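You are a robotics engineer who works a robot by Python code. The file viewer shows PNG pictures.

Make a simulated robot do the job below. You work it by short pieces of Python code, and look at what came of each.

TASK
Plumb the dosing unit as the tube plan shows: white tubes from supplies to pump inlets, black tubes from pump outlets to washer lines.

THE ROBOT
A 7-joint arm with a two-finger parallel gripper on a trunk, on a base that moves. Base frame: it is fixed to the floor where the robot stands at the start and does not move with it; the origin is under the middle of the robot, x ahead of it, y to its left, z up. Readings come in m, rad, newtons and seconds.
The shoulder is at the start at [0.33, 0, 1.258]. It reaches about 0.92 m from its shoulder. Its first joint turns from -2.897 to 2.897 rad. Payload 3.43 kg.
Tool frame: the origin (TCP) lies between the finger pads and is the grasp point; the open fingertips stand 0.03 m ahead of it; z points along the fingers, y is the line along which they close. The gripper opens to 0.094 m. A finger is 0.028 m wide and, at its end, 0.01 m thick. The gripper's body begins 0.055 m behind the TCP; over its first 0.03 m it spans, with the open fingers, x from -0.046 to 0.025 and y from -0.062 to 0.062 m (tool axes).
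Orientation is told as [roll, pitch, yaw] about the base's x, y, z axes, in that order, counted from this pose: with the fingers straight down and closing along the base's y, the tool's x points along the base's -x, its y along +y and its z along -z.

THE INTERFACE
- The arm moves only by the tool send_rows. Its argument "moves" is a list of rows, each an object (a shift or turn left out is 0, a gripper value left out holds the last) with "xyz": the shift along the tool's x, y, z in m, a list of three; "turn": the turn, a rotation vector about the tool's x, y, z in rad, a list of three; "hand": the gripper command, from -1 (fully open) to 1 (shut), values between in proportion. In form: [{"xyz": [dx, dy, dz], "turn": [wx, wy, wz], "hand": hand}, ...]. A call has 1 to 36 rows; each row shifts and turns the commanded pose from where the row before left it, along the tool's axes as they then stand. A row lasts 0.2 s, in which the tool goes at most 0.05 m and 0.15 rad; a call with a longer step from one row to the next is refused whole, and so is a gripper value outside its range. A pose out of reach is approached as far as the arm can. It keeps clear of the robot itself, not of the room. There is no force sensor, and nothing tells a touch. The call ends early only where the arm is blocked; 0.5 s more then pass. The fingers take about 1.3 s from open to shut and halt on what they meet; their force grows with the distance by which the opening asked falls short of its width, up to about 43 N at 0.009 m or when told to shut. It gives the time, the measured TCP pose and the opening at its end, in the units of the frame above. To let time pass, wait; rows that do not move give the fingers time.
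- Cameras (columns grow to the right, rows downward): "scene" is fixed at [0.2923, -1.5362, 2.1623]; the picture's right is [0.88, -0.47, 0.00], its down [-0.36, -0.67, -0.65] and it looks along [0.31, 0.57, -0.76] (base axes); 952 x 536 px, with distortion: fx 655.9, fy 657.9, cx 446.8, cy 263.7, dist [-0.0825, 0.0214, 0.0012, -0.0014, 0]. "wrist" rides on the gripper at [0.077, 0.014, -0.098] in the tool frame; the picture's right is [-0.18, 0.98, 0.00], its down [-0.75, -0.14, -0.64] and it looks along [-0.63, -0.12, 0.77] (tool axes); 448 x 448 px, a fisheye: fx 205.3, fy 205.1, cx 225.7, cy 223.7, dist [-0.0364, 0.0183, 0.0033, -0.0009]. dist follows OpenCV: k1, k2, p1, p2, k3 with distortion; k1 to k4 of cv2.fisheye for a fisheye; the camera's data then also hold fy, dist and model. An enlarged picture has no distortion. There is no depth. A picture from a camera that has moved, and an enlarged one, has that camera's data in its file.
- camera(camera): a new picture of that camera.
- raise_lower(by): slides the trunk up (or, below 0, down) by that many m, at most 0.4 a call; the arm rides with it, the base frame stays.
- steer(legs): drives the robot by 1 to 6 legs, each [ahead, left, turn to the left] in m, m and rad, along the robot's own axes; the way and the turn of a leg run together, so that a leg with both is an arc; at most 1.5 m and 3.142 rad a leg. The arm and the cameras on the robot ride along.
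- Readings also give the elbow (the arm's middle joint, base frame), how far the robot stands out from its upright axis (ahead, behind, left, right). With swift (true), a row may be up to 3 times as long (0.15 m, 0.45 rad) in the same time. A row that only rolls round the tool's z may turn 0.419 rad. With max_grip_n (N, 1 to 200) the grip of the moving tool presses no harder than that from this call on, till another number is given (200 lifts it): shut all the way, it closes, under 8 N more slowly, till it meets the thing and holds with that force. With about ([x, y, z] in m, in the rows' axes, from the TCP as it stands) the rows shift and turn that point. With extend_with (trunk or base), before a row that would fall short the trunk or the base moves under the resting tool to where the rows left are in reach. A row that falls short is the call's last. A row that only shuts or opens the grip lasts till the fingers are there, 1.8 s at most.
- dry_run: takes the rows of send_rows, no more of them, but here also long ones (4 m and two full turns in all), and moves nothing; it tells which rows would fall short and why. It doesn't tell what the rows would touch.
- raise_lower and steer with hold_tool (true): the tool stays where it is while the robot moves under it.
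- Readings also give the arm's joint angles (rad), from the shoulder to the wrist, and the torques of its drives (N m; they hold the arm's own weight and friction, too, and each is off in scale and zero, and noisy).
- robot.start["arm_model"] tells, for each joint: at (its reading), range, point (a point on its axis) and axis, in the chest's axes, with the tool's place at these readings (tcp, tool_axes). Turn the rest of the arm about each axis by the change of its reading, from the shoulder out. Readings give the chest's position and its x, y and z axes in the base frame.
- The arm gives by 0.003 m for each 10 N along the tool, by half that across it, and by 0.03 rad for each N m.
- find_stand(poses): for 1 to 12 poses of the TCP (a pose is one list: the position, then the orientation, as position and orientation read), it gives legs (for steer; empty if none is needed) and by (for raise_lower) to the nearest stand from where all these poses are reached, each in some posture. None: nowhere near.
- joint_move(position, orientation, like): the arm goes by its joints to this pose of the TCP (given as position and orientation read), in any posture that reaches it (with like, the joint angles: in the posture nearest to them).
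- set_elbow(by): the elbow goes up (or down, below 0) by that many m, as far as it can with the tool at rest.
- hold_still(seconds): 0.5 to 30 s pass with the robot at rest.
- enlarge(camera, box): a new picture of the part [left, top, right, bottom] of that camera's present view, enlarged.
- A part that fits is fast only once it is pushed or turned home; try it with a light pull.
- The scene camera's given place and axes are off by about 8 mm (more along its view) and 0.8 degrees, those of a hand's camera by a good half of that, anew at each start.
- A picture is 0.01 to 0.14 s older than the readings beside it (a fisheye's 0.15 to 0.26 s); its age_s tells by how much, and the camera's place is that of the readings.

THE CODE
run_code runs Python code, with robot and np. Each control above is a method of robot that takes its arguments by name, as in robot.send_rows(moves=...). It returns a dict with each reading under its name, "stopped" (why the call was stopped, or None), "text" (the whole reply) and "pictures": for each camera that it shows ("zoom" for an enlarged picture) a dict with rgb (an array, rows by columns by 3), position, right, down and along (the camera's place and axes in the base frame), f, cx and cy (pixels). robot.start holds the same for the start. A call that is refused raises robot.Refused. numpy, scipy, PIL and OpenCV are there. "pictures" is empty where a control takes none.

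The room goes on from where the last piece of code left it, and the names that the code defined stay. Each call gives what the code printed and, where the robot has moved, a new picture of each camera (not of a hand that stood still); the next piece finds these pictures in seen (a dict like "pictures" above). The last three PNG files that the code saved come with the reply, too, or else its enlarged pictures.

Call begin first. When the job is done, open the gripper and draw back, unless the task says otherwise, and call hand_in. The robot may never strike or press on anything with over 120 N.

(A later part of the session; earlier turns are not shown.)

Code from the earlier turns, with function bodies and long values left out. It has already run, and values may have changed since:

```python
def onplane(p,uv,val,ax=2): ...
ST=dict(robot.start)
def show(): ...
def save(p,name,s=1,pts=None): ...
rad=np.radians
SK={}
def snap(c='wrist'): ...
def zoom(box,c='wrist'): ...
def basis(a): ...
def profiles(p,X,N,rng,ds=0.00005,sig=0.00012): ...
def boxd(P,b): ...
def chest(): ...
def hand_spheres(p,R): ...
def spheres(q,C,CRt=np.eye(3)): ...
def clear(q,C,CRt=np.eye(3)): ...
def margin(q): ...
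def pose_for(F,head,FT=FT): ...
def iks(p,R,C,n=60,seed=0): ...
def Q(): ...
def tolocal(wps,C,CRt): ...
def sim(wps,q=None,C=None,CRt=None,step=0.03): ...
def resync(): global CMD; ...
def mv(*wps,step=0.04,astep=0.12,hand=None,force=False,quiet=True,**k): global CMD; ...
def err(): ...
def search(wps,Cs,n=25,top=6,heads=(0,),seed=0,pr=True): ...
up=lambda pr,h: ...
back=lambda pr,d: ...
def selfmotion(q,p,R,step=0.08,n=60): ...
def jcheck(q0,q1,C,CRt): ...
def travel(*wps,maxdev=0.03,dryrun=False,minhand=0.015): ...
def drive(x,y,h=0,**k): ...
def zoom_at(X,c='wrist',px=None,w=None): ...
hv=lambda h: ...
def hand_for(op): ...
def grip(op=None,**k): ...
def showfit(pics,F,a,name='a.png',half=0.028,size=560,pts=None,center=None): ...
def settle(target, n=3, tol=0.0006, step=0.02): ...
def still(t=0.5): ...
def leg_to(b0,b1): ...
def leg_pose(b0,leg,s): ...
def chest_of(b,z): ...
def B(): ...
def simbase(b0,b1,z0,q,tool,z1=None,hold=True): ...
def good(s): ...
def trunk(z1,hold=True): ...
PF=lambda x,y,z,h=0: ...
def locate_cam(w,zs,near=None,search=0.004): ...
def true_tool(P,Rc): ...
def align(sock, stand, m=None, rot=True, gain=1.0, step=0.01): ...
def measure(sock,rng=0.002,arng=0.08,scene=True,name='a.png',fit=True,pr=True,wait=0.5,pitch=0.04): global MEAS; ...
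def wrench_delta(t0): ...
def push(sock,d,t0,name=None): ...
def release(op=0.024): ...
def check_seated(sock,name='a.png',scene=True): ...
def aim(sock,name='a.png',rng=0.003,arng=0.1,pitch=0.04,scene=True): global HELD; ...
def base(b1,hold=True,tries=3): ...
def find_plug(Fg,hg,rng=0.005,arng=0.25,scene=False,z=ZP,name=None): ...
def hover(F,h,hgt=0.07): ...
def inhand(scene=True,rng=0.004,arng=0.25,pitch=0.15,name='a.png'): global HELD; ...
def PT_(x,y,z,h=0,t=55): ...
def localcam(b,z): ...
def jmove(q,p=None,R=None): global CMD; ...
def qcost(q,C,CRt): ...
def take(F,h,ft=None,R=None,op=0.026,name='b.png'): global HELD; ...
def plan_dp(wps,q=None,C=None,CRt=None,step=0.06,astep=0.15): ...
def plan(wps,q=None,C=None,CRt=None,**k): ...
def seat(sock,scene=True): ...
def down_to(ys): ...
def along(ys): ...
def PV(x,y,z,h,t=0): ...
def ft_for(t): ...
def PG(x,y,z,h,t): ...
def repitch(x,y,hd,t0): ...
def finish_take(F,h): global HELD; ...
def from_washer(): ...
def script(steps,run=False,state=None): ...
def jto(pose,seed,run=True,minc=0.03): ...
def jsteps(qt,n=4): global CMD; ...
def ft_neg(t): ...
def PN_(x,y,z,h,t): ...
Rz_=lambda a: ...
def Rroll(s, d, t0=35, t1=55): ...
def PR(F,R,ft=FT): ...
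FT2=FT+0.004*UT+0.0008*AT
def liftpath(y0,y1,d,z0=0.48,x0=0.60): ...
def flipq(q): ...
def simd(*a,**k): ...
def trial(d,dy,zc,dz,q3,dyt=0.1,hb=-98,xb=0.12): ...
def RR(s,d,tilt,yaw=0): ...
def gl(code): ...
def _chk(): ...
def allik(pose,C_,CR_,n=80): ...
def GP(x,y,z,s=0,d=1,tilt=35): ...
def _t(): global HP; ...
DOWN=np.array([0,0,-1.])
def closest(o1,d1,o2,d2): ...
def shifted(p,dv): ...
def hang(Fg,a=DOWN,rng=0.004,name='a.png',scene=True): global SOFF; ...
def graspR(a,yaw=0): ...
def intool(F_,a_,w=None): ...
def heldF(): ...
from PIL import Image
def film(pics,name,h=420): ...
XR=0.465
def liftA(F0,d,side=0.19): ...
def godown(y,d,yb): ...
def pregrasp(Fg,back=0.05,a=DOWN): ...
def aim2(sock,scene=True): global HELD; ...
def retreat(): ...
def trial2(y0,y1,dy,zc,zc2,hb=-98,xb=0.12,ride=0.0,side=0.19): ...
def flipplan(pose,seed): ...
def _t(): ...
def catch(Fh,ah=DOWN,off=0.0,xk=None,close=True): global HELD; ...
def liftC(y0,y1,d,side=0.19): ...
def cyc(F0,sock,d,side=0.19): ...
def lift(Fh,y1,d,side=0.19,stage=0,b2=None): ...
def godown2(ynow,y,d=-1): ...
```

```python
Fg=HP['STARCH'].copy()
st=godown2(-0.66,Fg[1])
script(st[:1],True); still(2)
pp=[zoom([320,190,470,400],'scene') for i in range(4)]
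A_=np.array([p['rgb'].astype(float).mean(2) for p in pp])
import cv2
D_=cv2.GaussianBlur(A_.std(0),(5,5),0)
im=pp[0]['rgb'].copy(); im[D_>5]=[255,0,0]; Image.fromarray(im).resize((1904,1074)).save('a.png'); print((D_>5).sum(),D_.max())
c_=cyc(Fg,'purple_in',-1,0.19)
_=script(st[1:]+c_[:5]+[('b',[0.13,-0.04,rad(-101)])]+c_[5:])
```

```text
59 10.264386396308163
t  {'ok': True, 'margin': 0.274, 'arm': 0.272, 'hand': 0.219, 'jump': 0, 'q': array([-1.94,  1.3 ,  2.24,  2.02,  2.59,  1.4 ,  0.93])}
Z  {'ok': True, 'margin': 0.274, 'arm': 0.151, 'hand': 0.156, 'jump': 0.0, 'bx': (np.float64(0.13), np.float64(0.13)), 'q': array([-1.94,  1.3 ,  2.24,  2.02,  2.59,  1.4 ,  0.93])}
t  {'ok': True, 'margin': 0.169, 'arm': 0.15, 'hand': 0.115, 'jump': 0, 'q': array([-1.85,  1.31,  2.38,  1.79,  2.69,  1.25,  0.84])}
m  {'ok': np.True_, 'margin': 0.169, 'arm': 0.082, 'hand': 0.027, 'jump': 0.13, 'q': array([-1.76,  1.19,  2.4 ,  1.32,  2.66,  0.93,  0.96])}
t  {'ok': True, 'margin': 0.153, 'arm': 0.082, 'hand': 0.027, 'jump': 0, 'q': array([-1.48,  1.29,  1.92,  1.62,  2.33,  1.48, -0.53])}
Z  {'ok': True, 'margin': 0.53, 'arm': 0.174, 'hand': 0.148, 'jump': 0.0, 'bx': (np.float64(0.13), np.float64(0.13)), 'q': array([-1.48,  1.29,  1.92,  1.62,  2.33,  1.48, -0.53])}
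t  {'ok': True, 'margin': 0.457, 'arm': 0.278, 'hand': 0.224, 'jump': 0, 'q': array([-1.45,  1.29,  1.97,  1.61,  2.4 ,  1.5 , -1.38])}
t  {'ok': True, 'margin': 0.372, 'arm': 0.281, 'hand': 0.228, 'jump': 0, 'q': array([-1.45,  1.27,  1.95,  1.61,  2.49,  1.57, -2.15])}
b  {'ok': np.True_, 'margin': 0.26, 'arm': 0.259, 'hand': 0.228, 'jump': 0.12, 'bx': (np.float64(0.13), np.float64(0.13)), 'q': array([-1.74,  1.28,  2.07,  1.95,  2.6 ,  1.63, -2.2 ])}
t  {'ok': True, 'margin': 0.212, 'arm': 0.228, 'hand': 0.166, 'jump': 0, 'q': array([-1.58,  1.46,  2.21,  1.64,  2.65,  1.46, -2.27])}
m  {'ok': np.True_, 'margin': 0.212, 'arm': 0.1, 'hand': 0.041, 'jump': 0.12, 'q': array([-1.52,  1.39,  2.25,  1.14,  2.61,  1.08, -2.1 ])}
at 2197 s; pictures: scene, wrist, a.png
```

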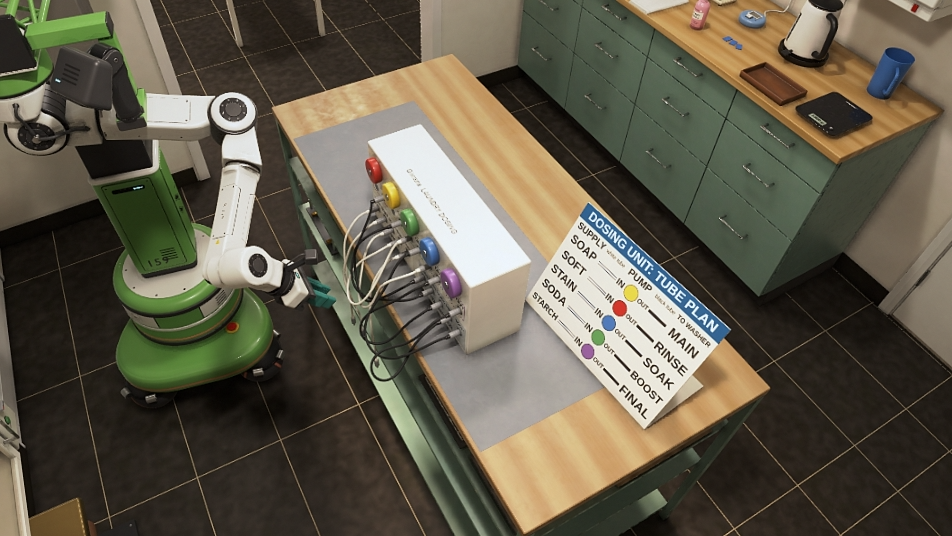

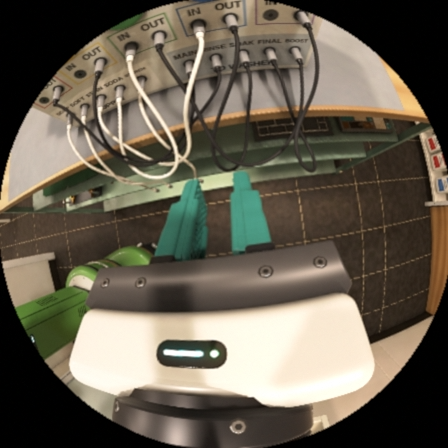

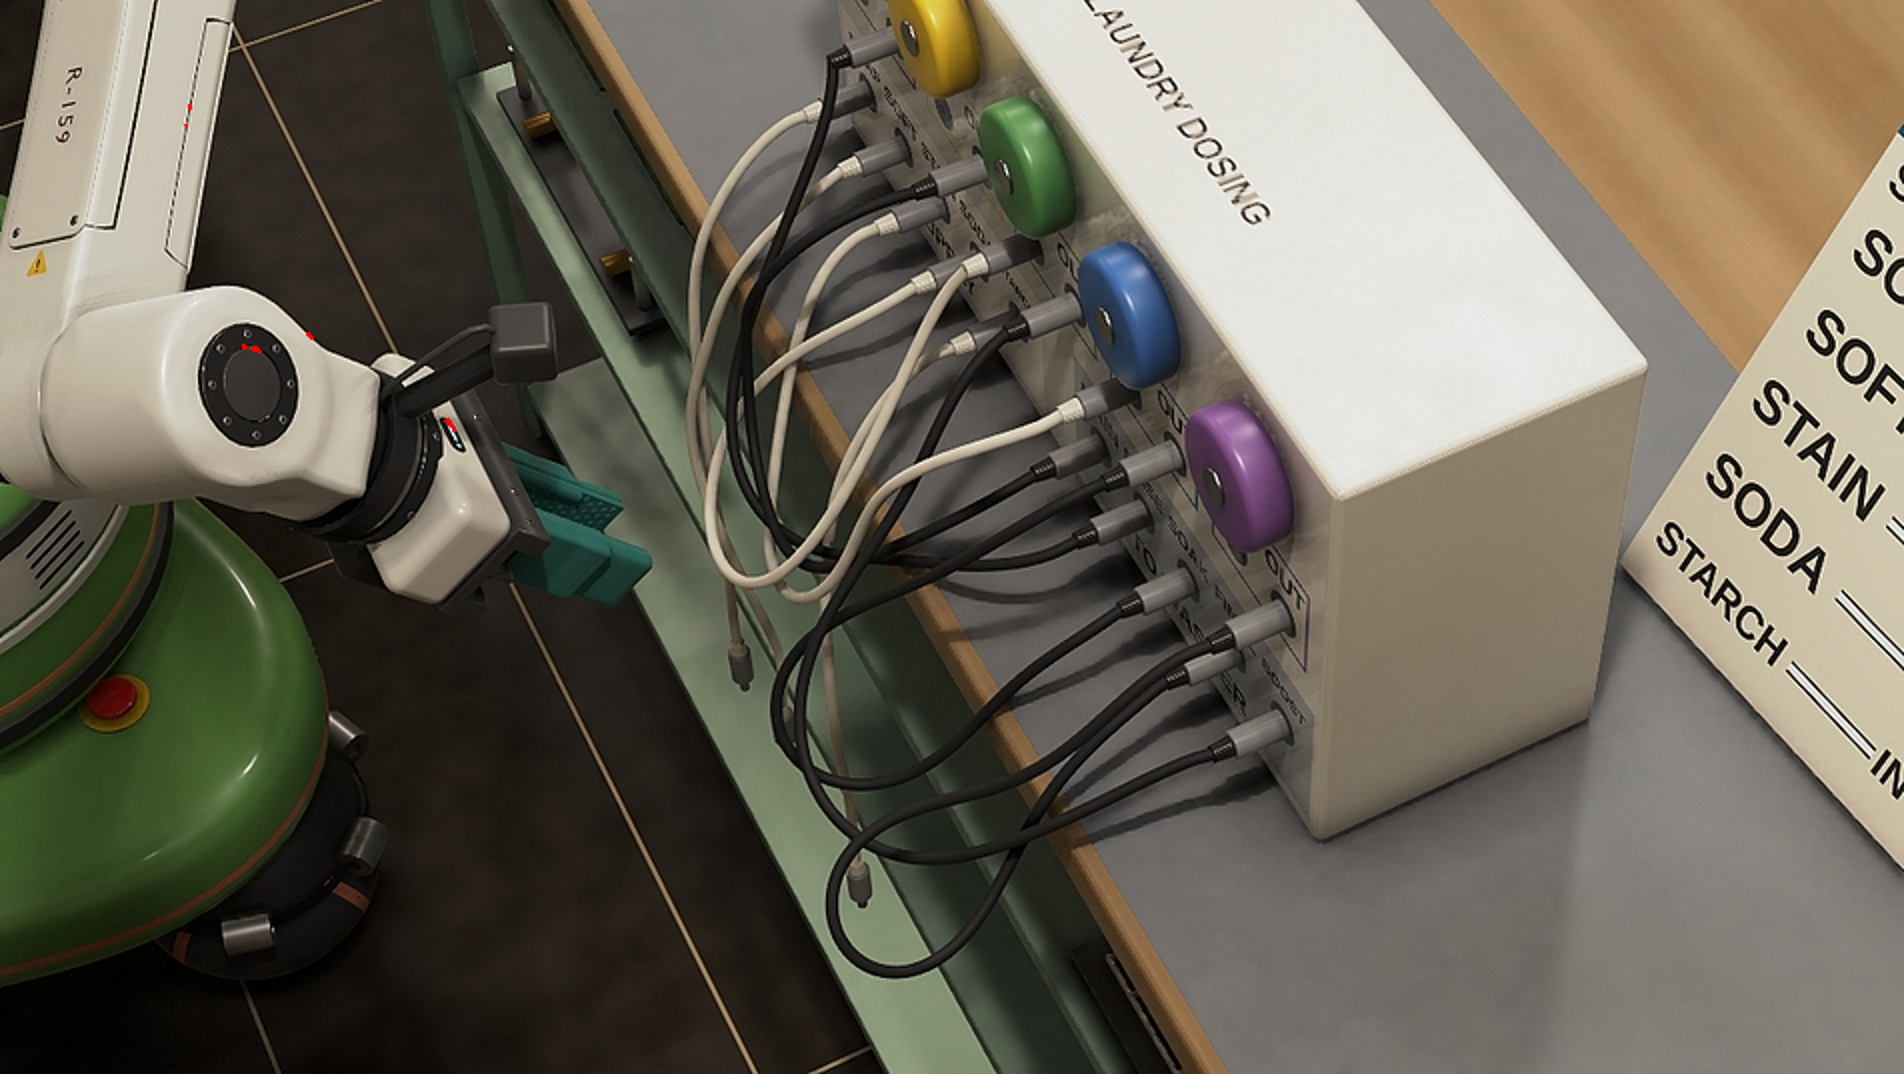

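```python
script(st[1:],True); grip(0.027)
Pg=PR(Fg,graspR(DOWN),FT2); travel((Pg[0]-0.05*Pg[1][:,2],Pg[1])); still(1.5); show()
Fh,ah,_=hang(Fg,rng=0.005)
```

```text
t 2216.6 p [0.5582, -0.5311, 0.5359] o [0.001, -0.609, -0.001] open 0.0265 
 q [-1.831, 1.248, 2.351, 1.553, 2.677, 1.093, 0.953] elbow [0.4136, -0.2626, 0.9071] base [0.1323, 0.0678, -1.764] chest [0.0694, -0.2577, 1.0492]
wrist only [ 0.6076 -0.5318  0.4591] 0.65 scene sc 0.6 gap mm [0.5 0.9 0.6] -> F [ 0.6078 -0.5317  0.459 ] a [-0.01   0.005 -1.   ] 0.61
at 2219 s; pictures: scene, wrist, a.png
```

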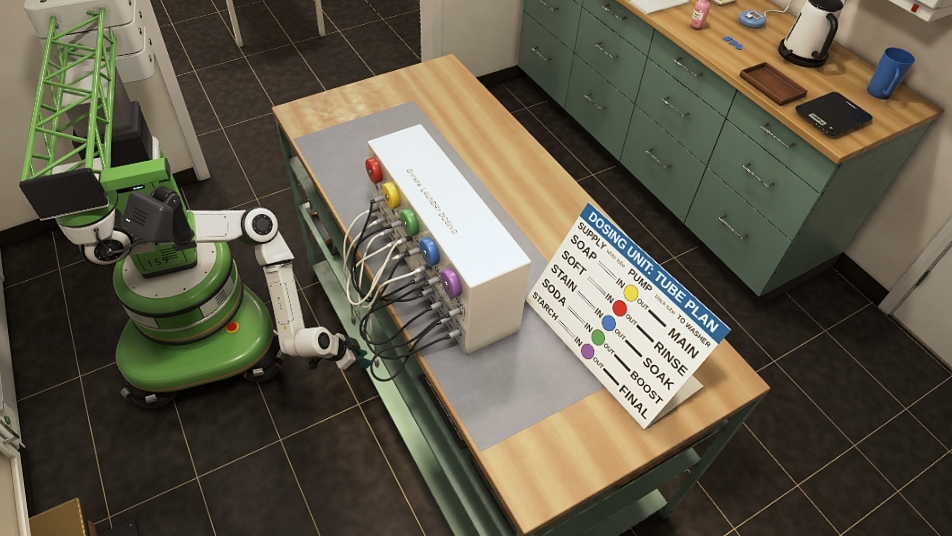

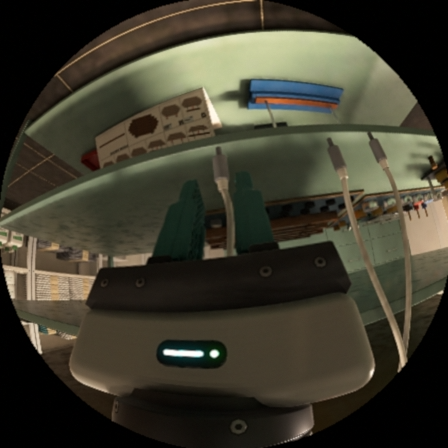

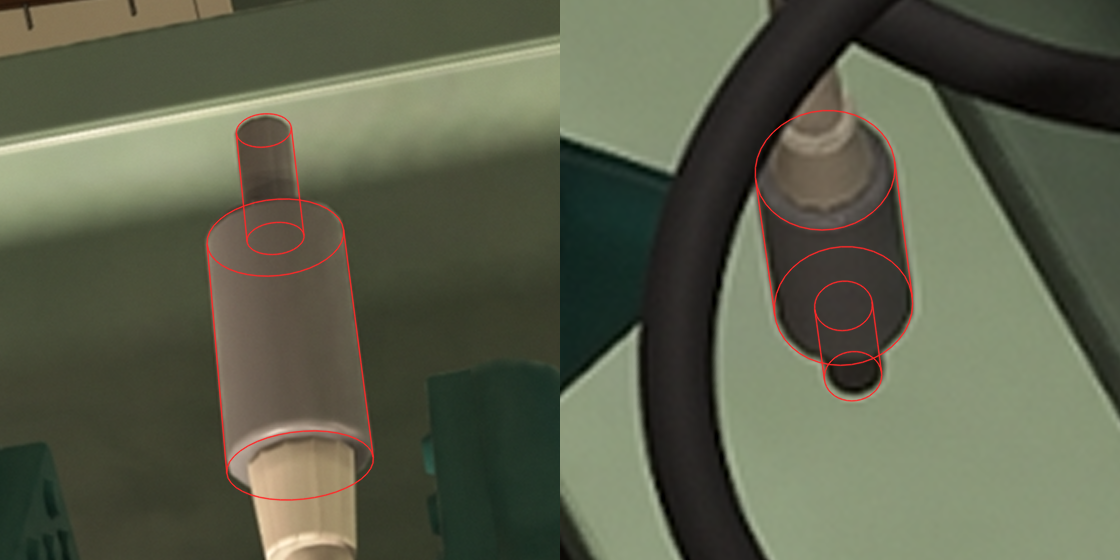

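```python
catch(Fh)
def _t():
    W=liftA(Fh,-1,0.17); pics=[]
    def pic():
        still(0.5); pics.append(zoom([290,220,480,400],'scene'))
    mv(W[0],step=0.01); mv(W[1],step=0.015)
    for w_ in W[2:]: travel(w_)
    pic()
    script([('Z',1.385)],True); pic()
    WC=liftC(Fh[1],-0.76,-1,0.17)
    travel(WC[0]); pic(); travel(WC[1]); script([('b',[0.13,-0.04,rad(-101)])],True); pic()
    film(pics,'a.png')
_t(); show()
```

```text
in tool [ 4.2 -0.7 41.4] [0.58  0.009 0.814] 0.59 world [ 0.6078 -0.5322  0.4582]
in tool [ 5.6 -0.3 43.1] [0.594 0.002 0.805] 0.58 world [ 0.6078 -0.5327  0.4583]
opening 0.0125
t 2263.2 p [0.4493, -0.7013, 1.0098] o [0.004, 0.663, 3.14] open 0.0125 
 q [-1.754, 1.37, 2.154, 2.016, 2.567, 1.576, -2.295] elbow [0.4268, -0.3972, 1.2908] base [0.1287, -0.0396, -1.765] chest [0.0685, -0.3632, 1.3842]
at 2264 s; pictures: scene, wrist, b.png, a.png
```

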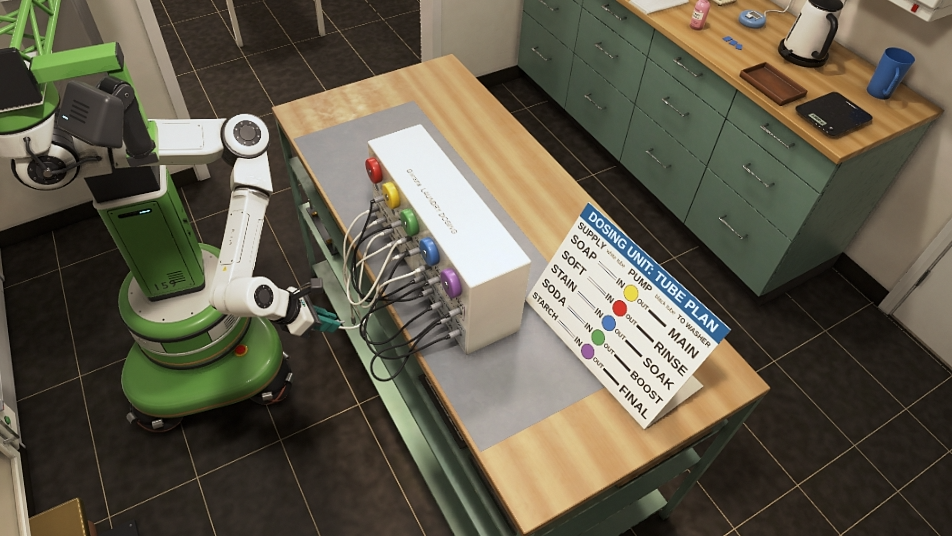

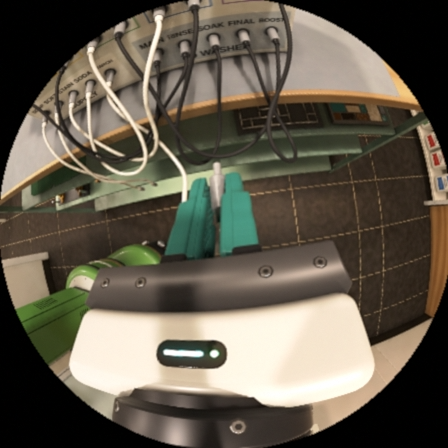

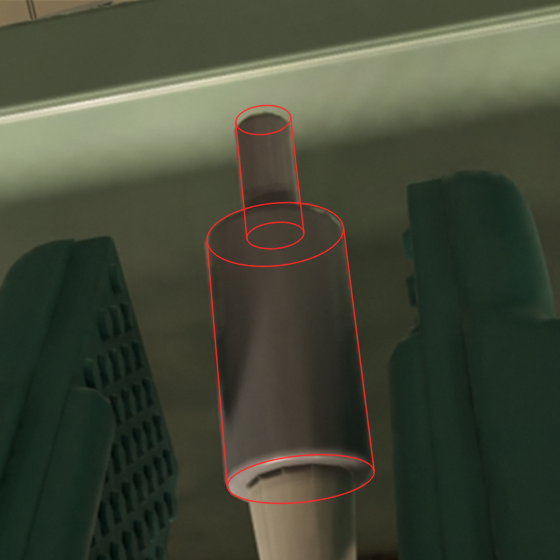

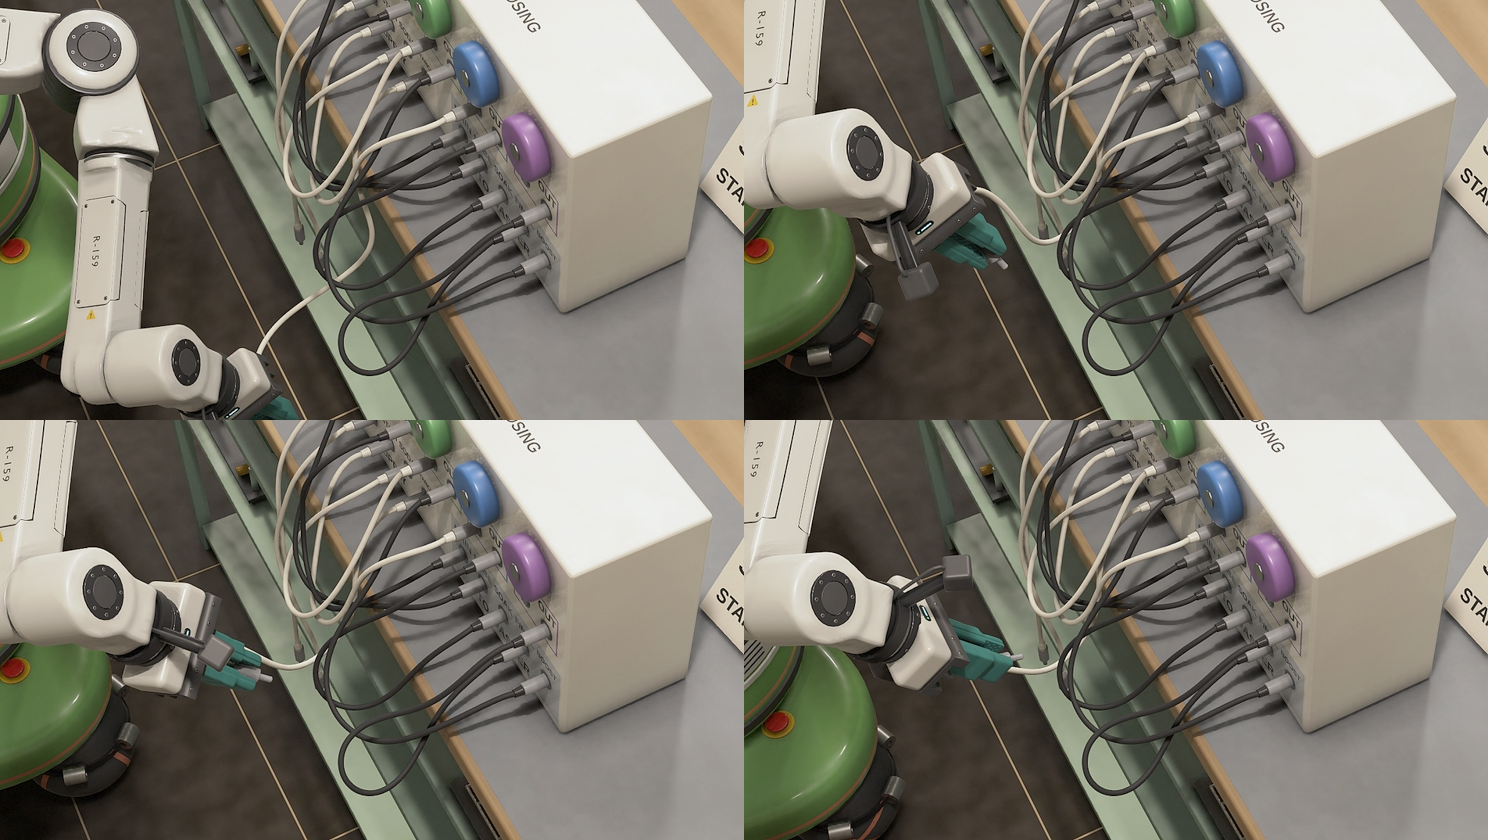

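```python
pics=[]
for w_ in [GP(0.53,-0.69,1.04,1,-1,46),GP(0.60,-0.72,1.04,1,-1,53),GP(0.63,-0.76,1.02,1,-1,55)]:
    travel(w_); still(0.5); pics.append(zoom([320,240,470,390],'scene'))
film(pics,'c.png'); show()
```

```text
t 2274.4 p [0.592, -0.7595, 1.0395] o [-0.001, 0.96, 3.138] open 0.0125 
 q [-1.599, 1.424, 2.176, 1.552, 2.674, 1.407, -2.194] elbow [0.4226, -0.4511, 1.3071] base [0.1287, -0.0397, -1.765] chest [0.0684, -0.3638, 1.3814]
at 2275 s; pictures: scene, wrist, c.png
```

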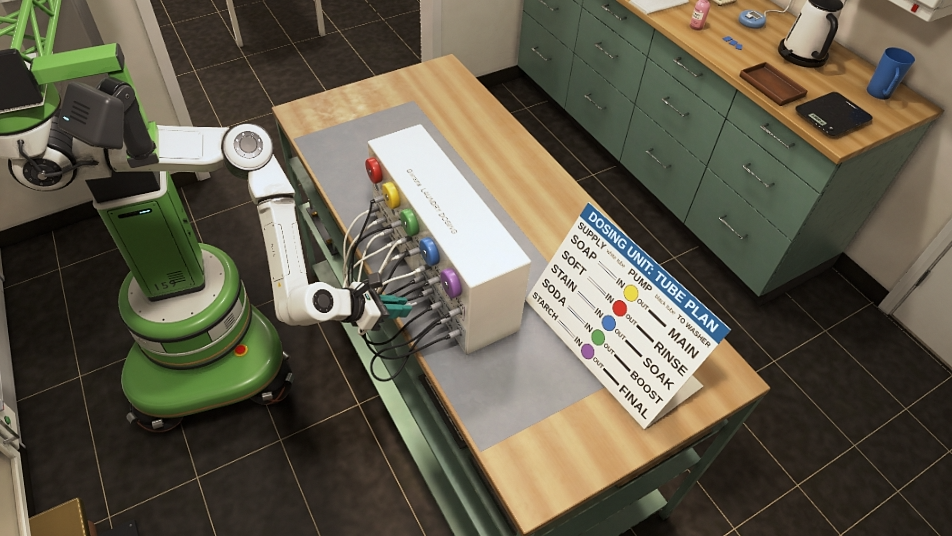

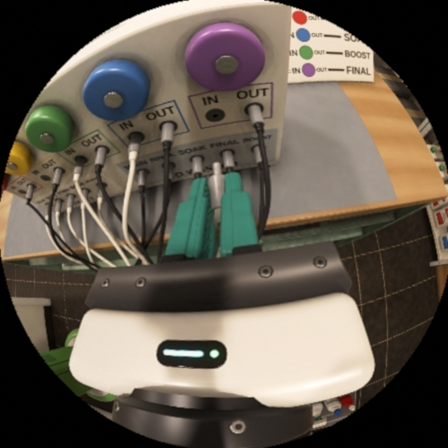

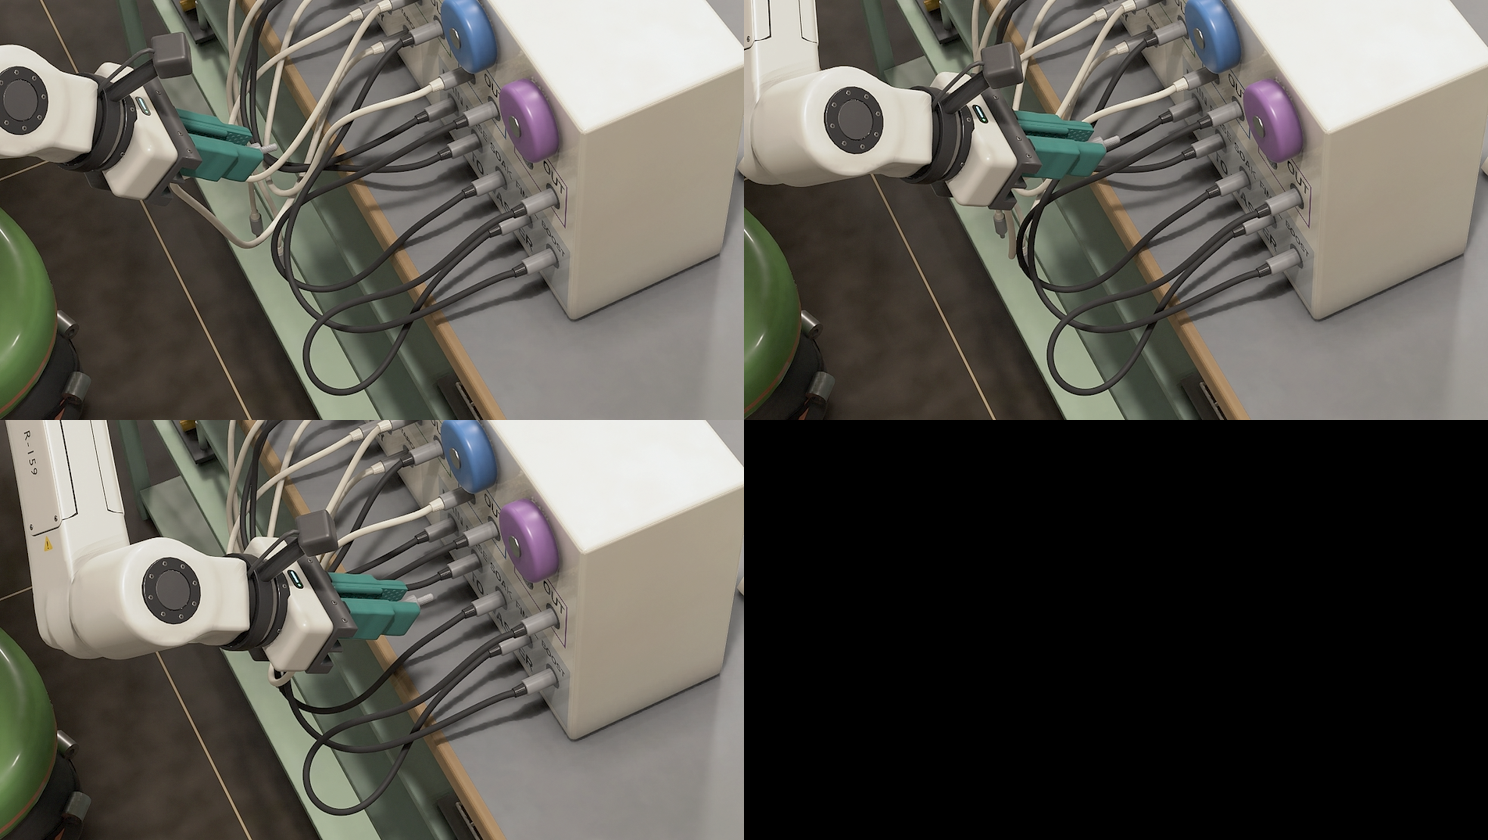

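```python
t0=np.array(ST['joint torques'])
y=SK['purple_in'][1]
for x_,z_ in ((0.65,1.01),(0.67,1.0),(0.684,0.9965)):
    mv(GP(x_,y,z_,1,1,55),step=0.008); still(0.5); print(x_,np.round(wrench_delta(t0),1))
save(zoom([330,240,470,390],'scene'),'c.png',1)
measure('purple_in',rng=0.004,arng=0.12,pitch=0.1);
```

```text
0.65 [-0.3  0.4 -0.4]
0.67 [-1.5  1.2 -0.1]
0.684 [-1.8  0.9 -0.4]
rings 4 0.41 corr [-0.6  1.6 -0.4] | tip-sock [-28.16   0.61   2.6 ] axis [ 1.     0.001 -0.008] sc 0.6 | held [ 6.9  0.1 41.2] [ 0.569 -0.003  0.822]
at 2289 s; pictures: scene, wrist, c.png, a.png
```

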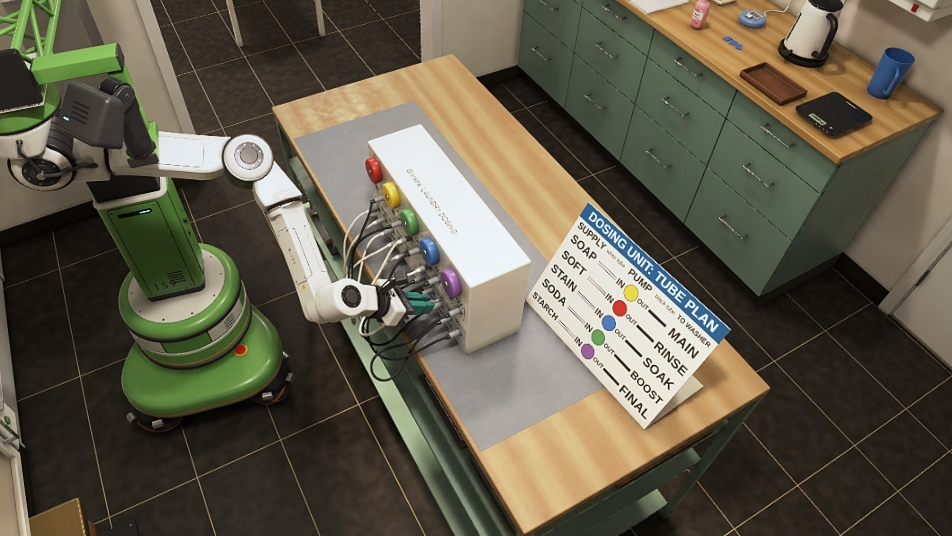

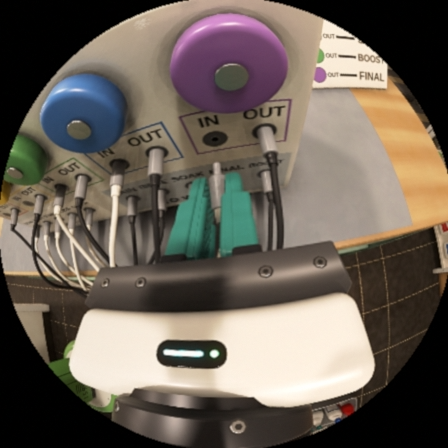

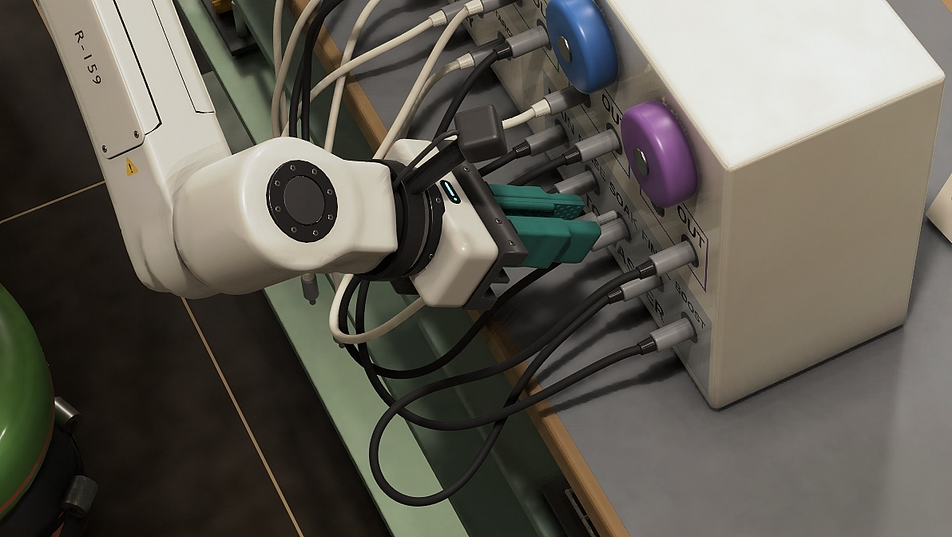

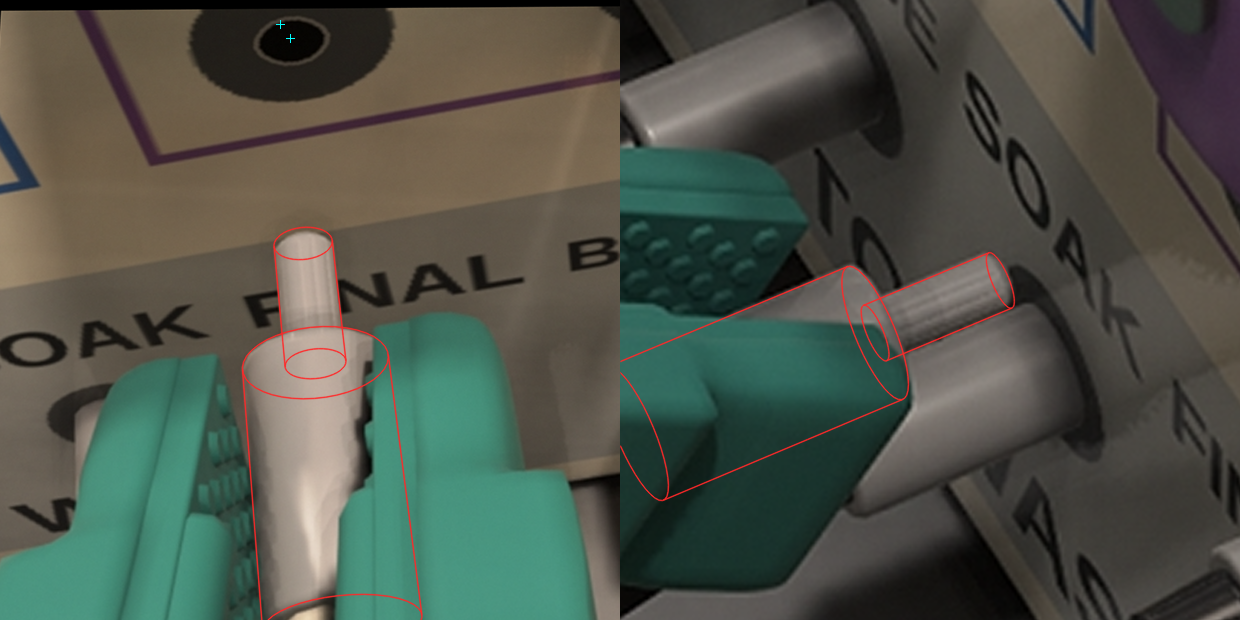

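```python
aim2('purple_in'); print(np.round(wrench_delta(t0),1))
save(zoom([330,240,470,390],'scene'),'c.png',1)
```

```text
rings 4 0.38 corr [-0.6  1.6 -0.4] | tip-sock [-28.4    0.5    2.59] axis [ 1.     0.002 -0.008] sc 0.6 | held [ 6.9  0.1 41.1] [ 0.568 -0.004  0.823]
rings 4 0.34 corr [-0.2  2.4  0.5] | tip-sock [-19.04   0.8    0.7 ] axis [ 1.     0.002 -0.004] sc 0.57 | held [ 6.9  0.1 40.9] [ 0.565 -0.003  0.825]
rings 4 0.25 corr [-0.7  1.9 -0.6] | tip-sock [-11.26   0.31  -0.95] axis [1.    0.003 0.004] sc 0.53 | held [ 6.9  0.1 41.2] [ 0.572 -0.003  0.821]
rings 4 0.27 corr [-0.8  2.4 -0.1] | tip-sock [-4.61  0.16  1.04] axis [ 1.    -0.005  0.006] sc 0.51 | held [ 6.8  0.1 41.3] [ 0.573 -0.004  0.819]
HELD [ 6.9  0.1 41.1] [ 0.57  -0.004  0.822] corner behind front mm 3.9
[-4.9  2.4  1.1]
at 2322 s; pictures: scene, wrist, a.png, c.png
```

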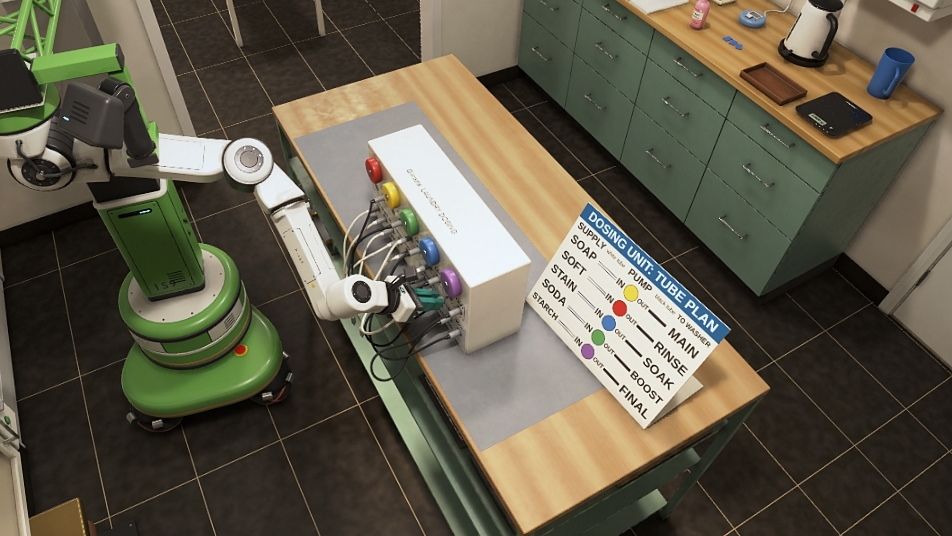

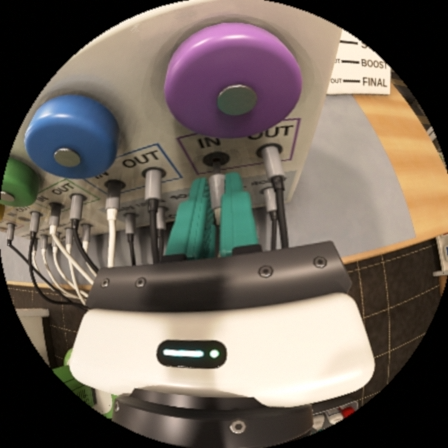

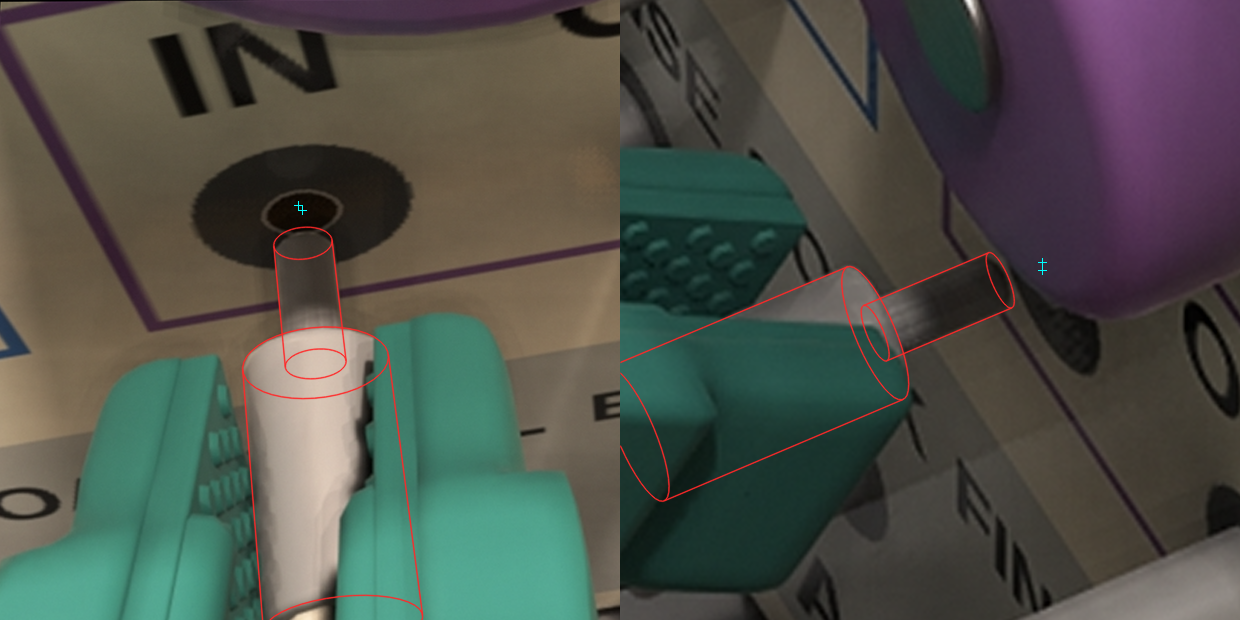

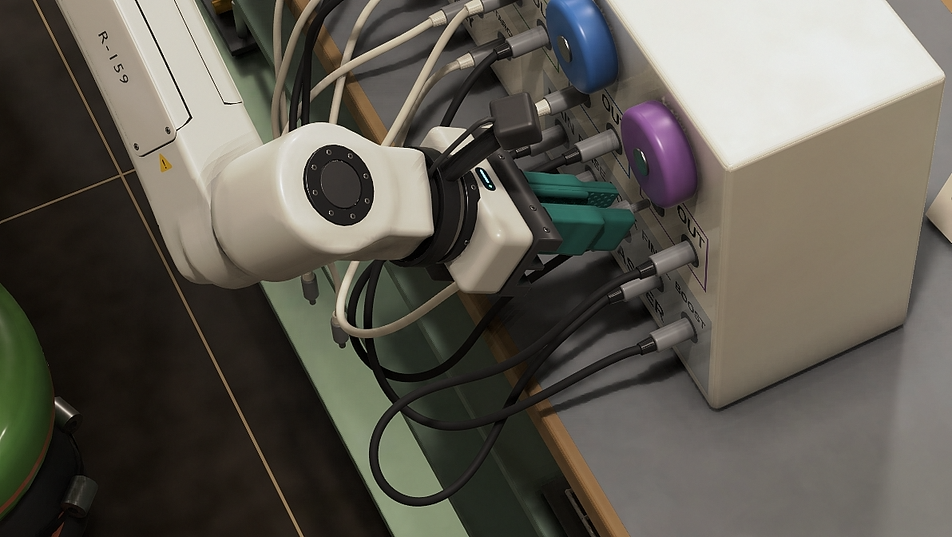

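```python
seat('purple_in'); show()
```

```text
aimed [-2.6  -0.22  0.03] [ 1.     0.003 -0.006] 4
-1.0/-1N 1.2/1N 3.6/4N 4.5/4N 8.1/9N 8.7/9N 9.0/11N 9.8/14N 13.8/11N 14.0/14N 13.9/-0N 13.9/-6N
depth 14.0, after pull 13.9 OK side [ 0.  -0.2]
purple_in rings 5 body front - socket, mm [-0.02  0.06  0.07] axis [ 1.     0.01  -0.003] 0.56
t 2404.7 p [0.6492, -0.762, 1.0639] o [-0.003, 0.961, 3.138] open 0.0235 
 q [-1.599, 1.443, 2.14, 1.401, 2.635, 1.285, -2.082] elbow [0.4209, -0.456, 1.3142] base [0.1287, -0.0396, -1.765] chest [0.0689, -0.3641, 1.384]
at 2408 s; pictures: scene, wrist, b.png
```

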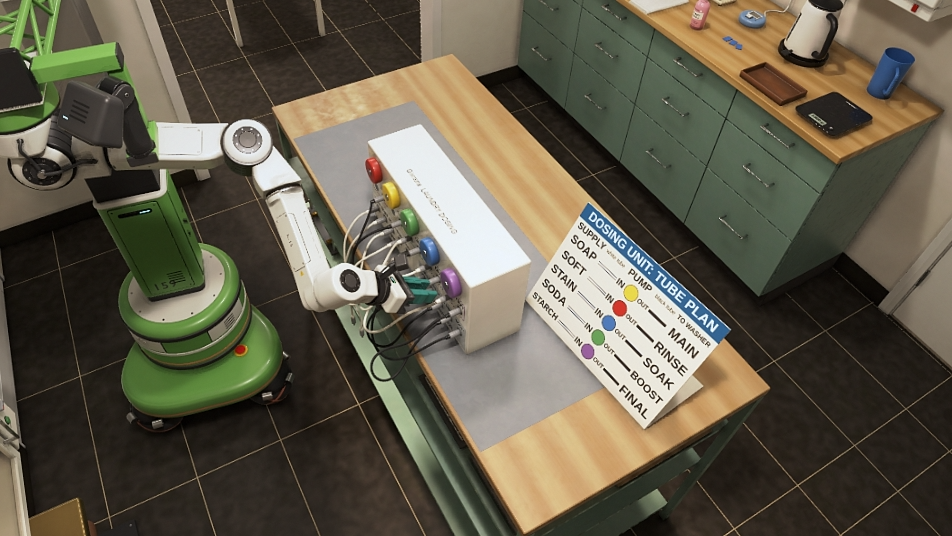

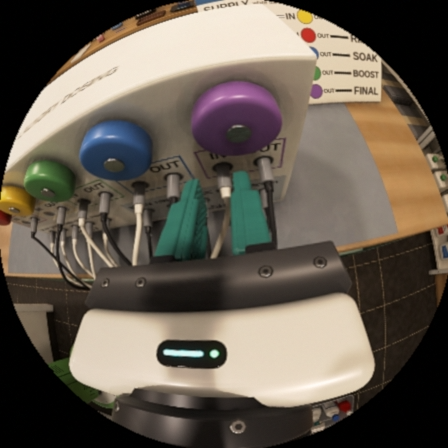

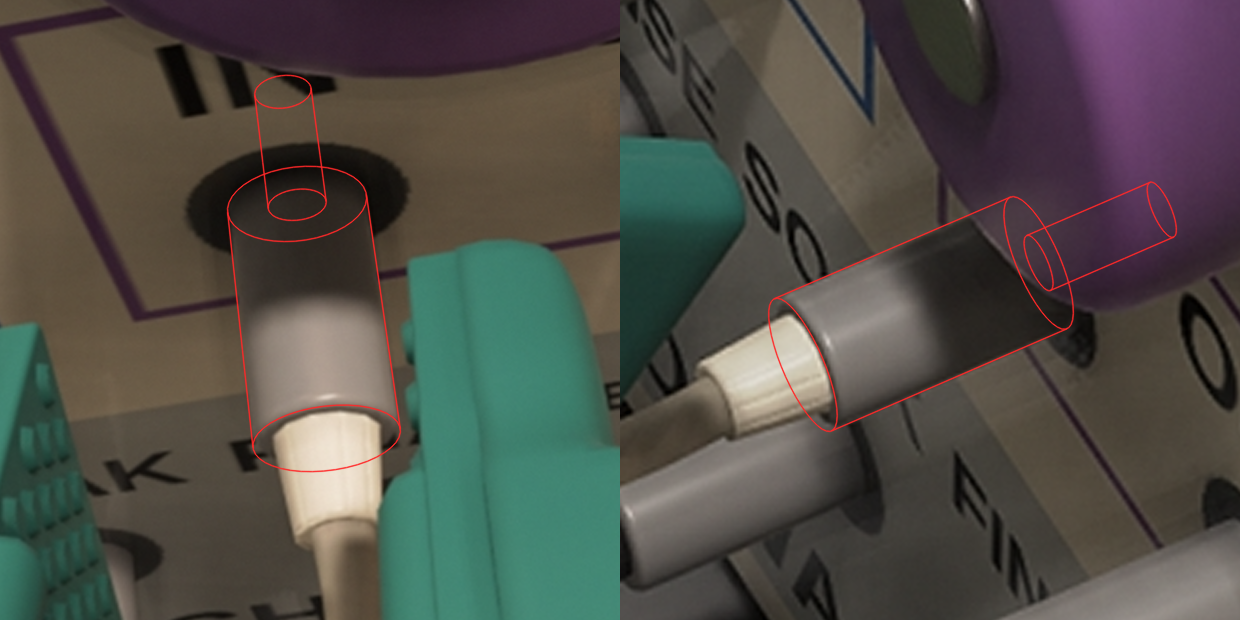

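```python
travel(GP(0.60,-0.76,1.06,1,-1,48),GP(0.49,-0.76,1.03,1,-1,38)); still(0.5)
sN=snap('scene')
for uv in [(0,255),(100,218),(195,182),(208,178)]: print(uv,onplane(sN,np.array(uv,float),0.0))
print(ST['stands out'])
save(zoom([320,180,480,400],'scene'),'a.png',2)
```

```text
(0, 255) [-0.5725  1.0344  0.    ]
(100, 218) [-0.1252  1.0521  0.    ]
(195, 182) [0.3322 1.0798 0.    ]
(208, 178) [0.396  1.0775 0.    ]
[0.72, 0.45, 0.492, 0.314]
at 2416 s; pictures: scene, wrist, a.png
```

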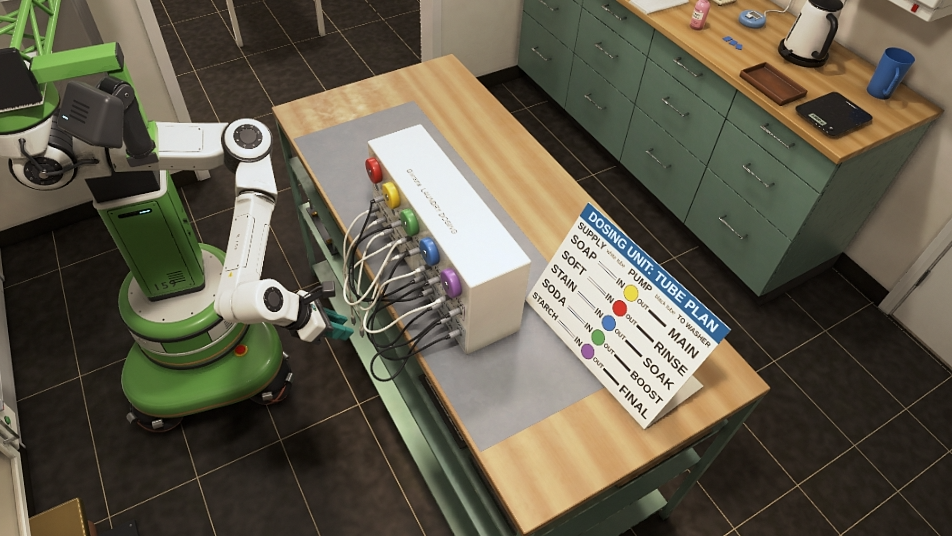

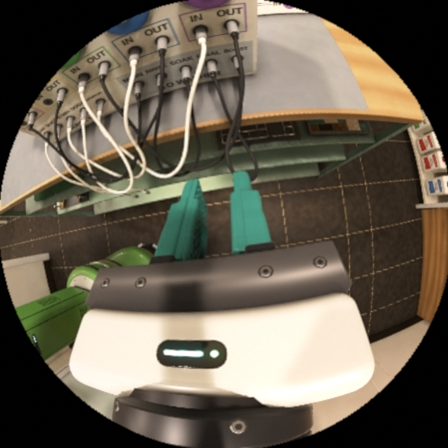

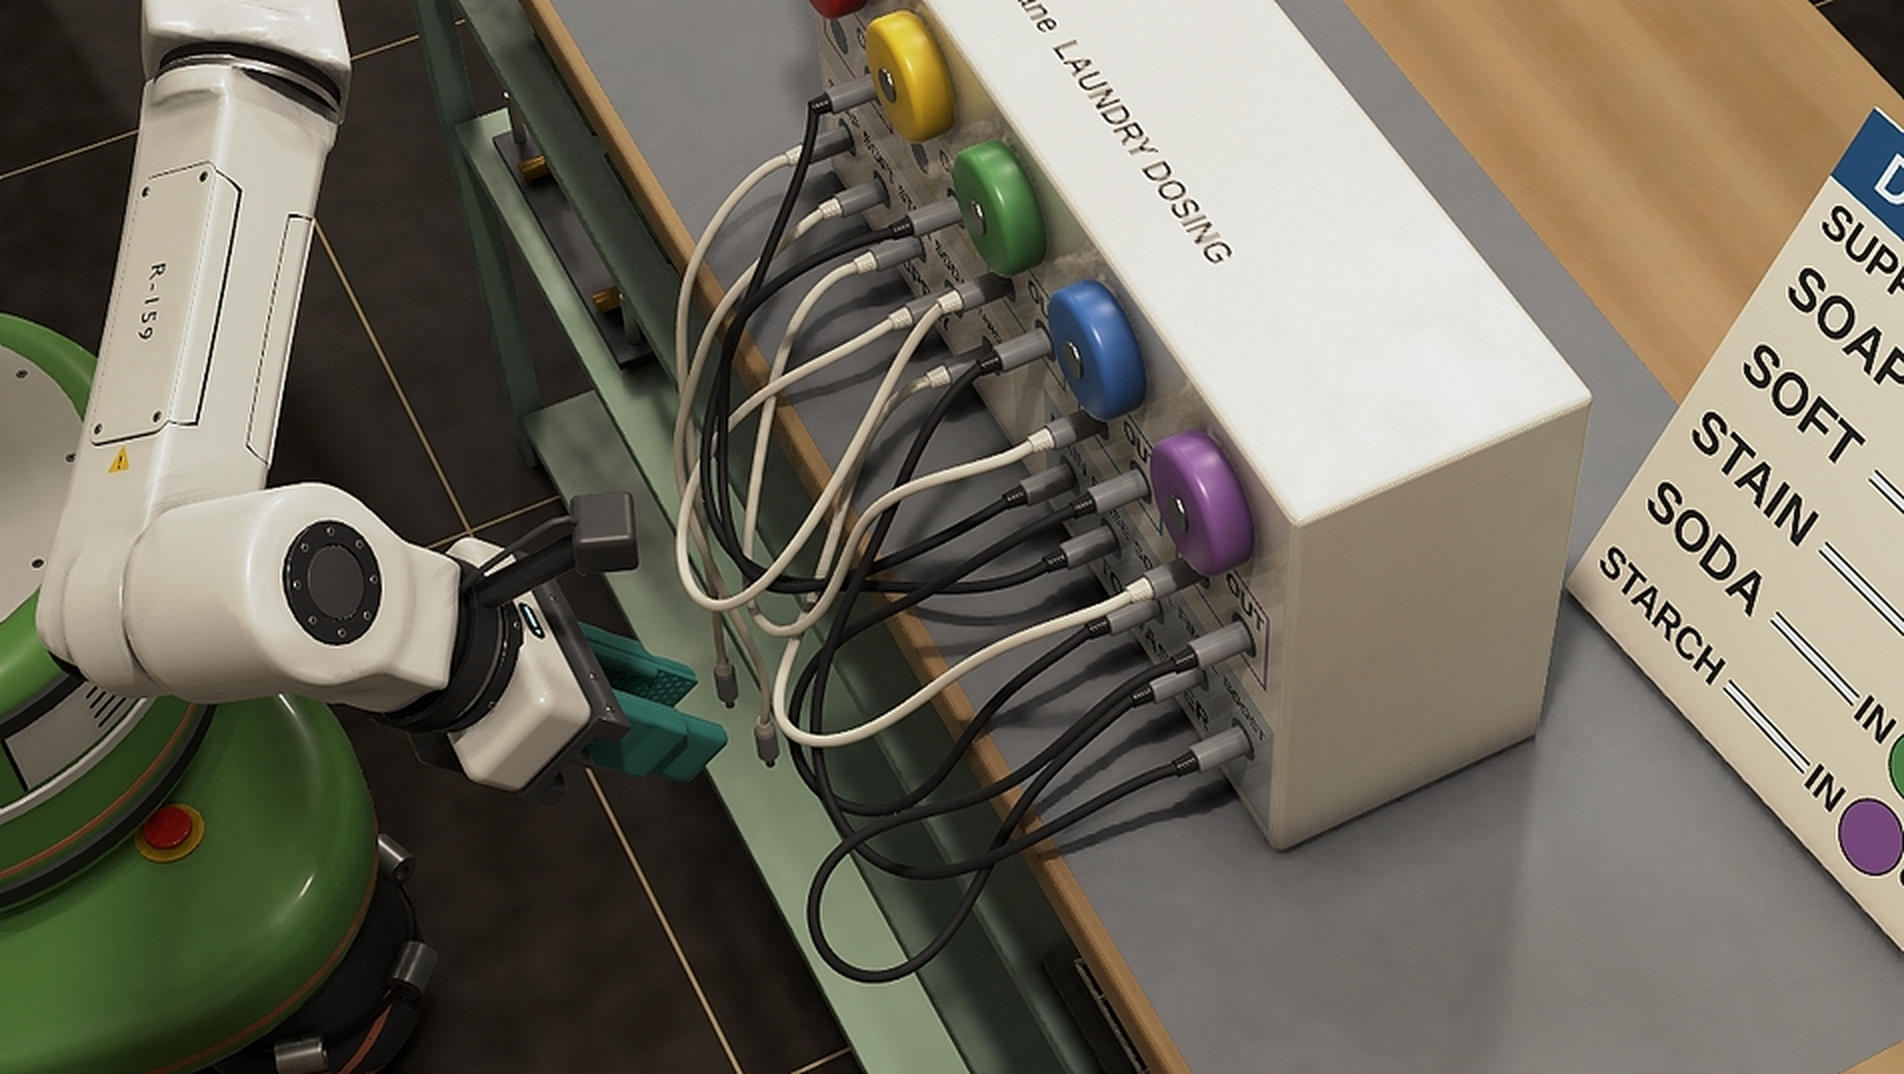

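```python
st=[('t',GP(XR,-0.72,1.0,1,-1,36)),('r',[0.13,0.27,rad(-101)]),('t',GP(0.45,-0.37,0.95,1,-1,42))]
_=script(st); script(st,True); grip(0.06); still(0.6)
save(zoom([150,10,310,190],'wrist'),'a.png',2)
script([('Z',1.22)],True); still(0.6)
save(zoom([150,0,310,180],'wrist'),'b.png',2); show()
```

```text
t  {'ok': True, 'margin': 0.39, 'arm': 0.274, 'hand': 0.238, 'jump': 0, 'q': array([-1.72,  1.4 ,  2.1 ,  2.03,  2.47,  1.59, -2.29])}
r  {'ok': True, 'margin': 0.39, 'arm': 0.274, 'hand': 0.238, 'jump': 0.0, 'bx': (np.float64(0.13), np.float64(0.13)), 'q': array([-1.72,  1.4 ,  2.1 ,  2.03,  2.47,  1.59, -2.29])}
t  {'ok': True, 'margin': 0.223, 'arm': 0.315, 'hand': 0.238, 'jump': 0, 'q': array([-1.68,  1.4 ,  2.34,  2.06,  2.64,  1.59, -2.52])}
t 2431.4 p [0.418, -0.3704, 0.8143] o [0.002, 0.734, -3.14] open 0.0595 
 q [-1.705, 1.372, 2.321, 2.056, 2.658, 1.613, -2.485] elbow [0.4264, -0.1037, 1.1209] base [0.1309, 0.2678, -1.771] chest [0.0682, -0.0541, 1.2212]
at 2432 s; pictures: scene, wrist, a.png, b.png
```

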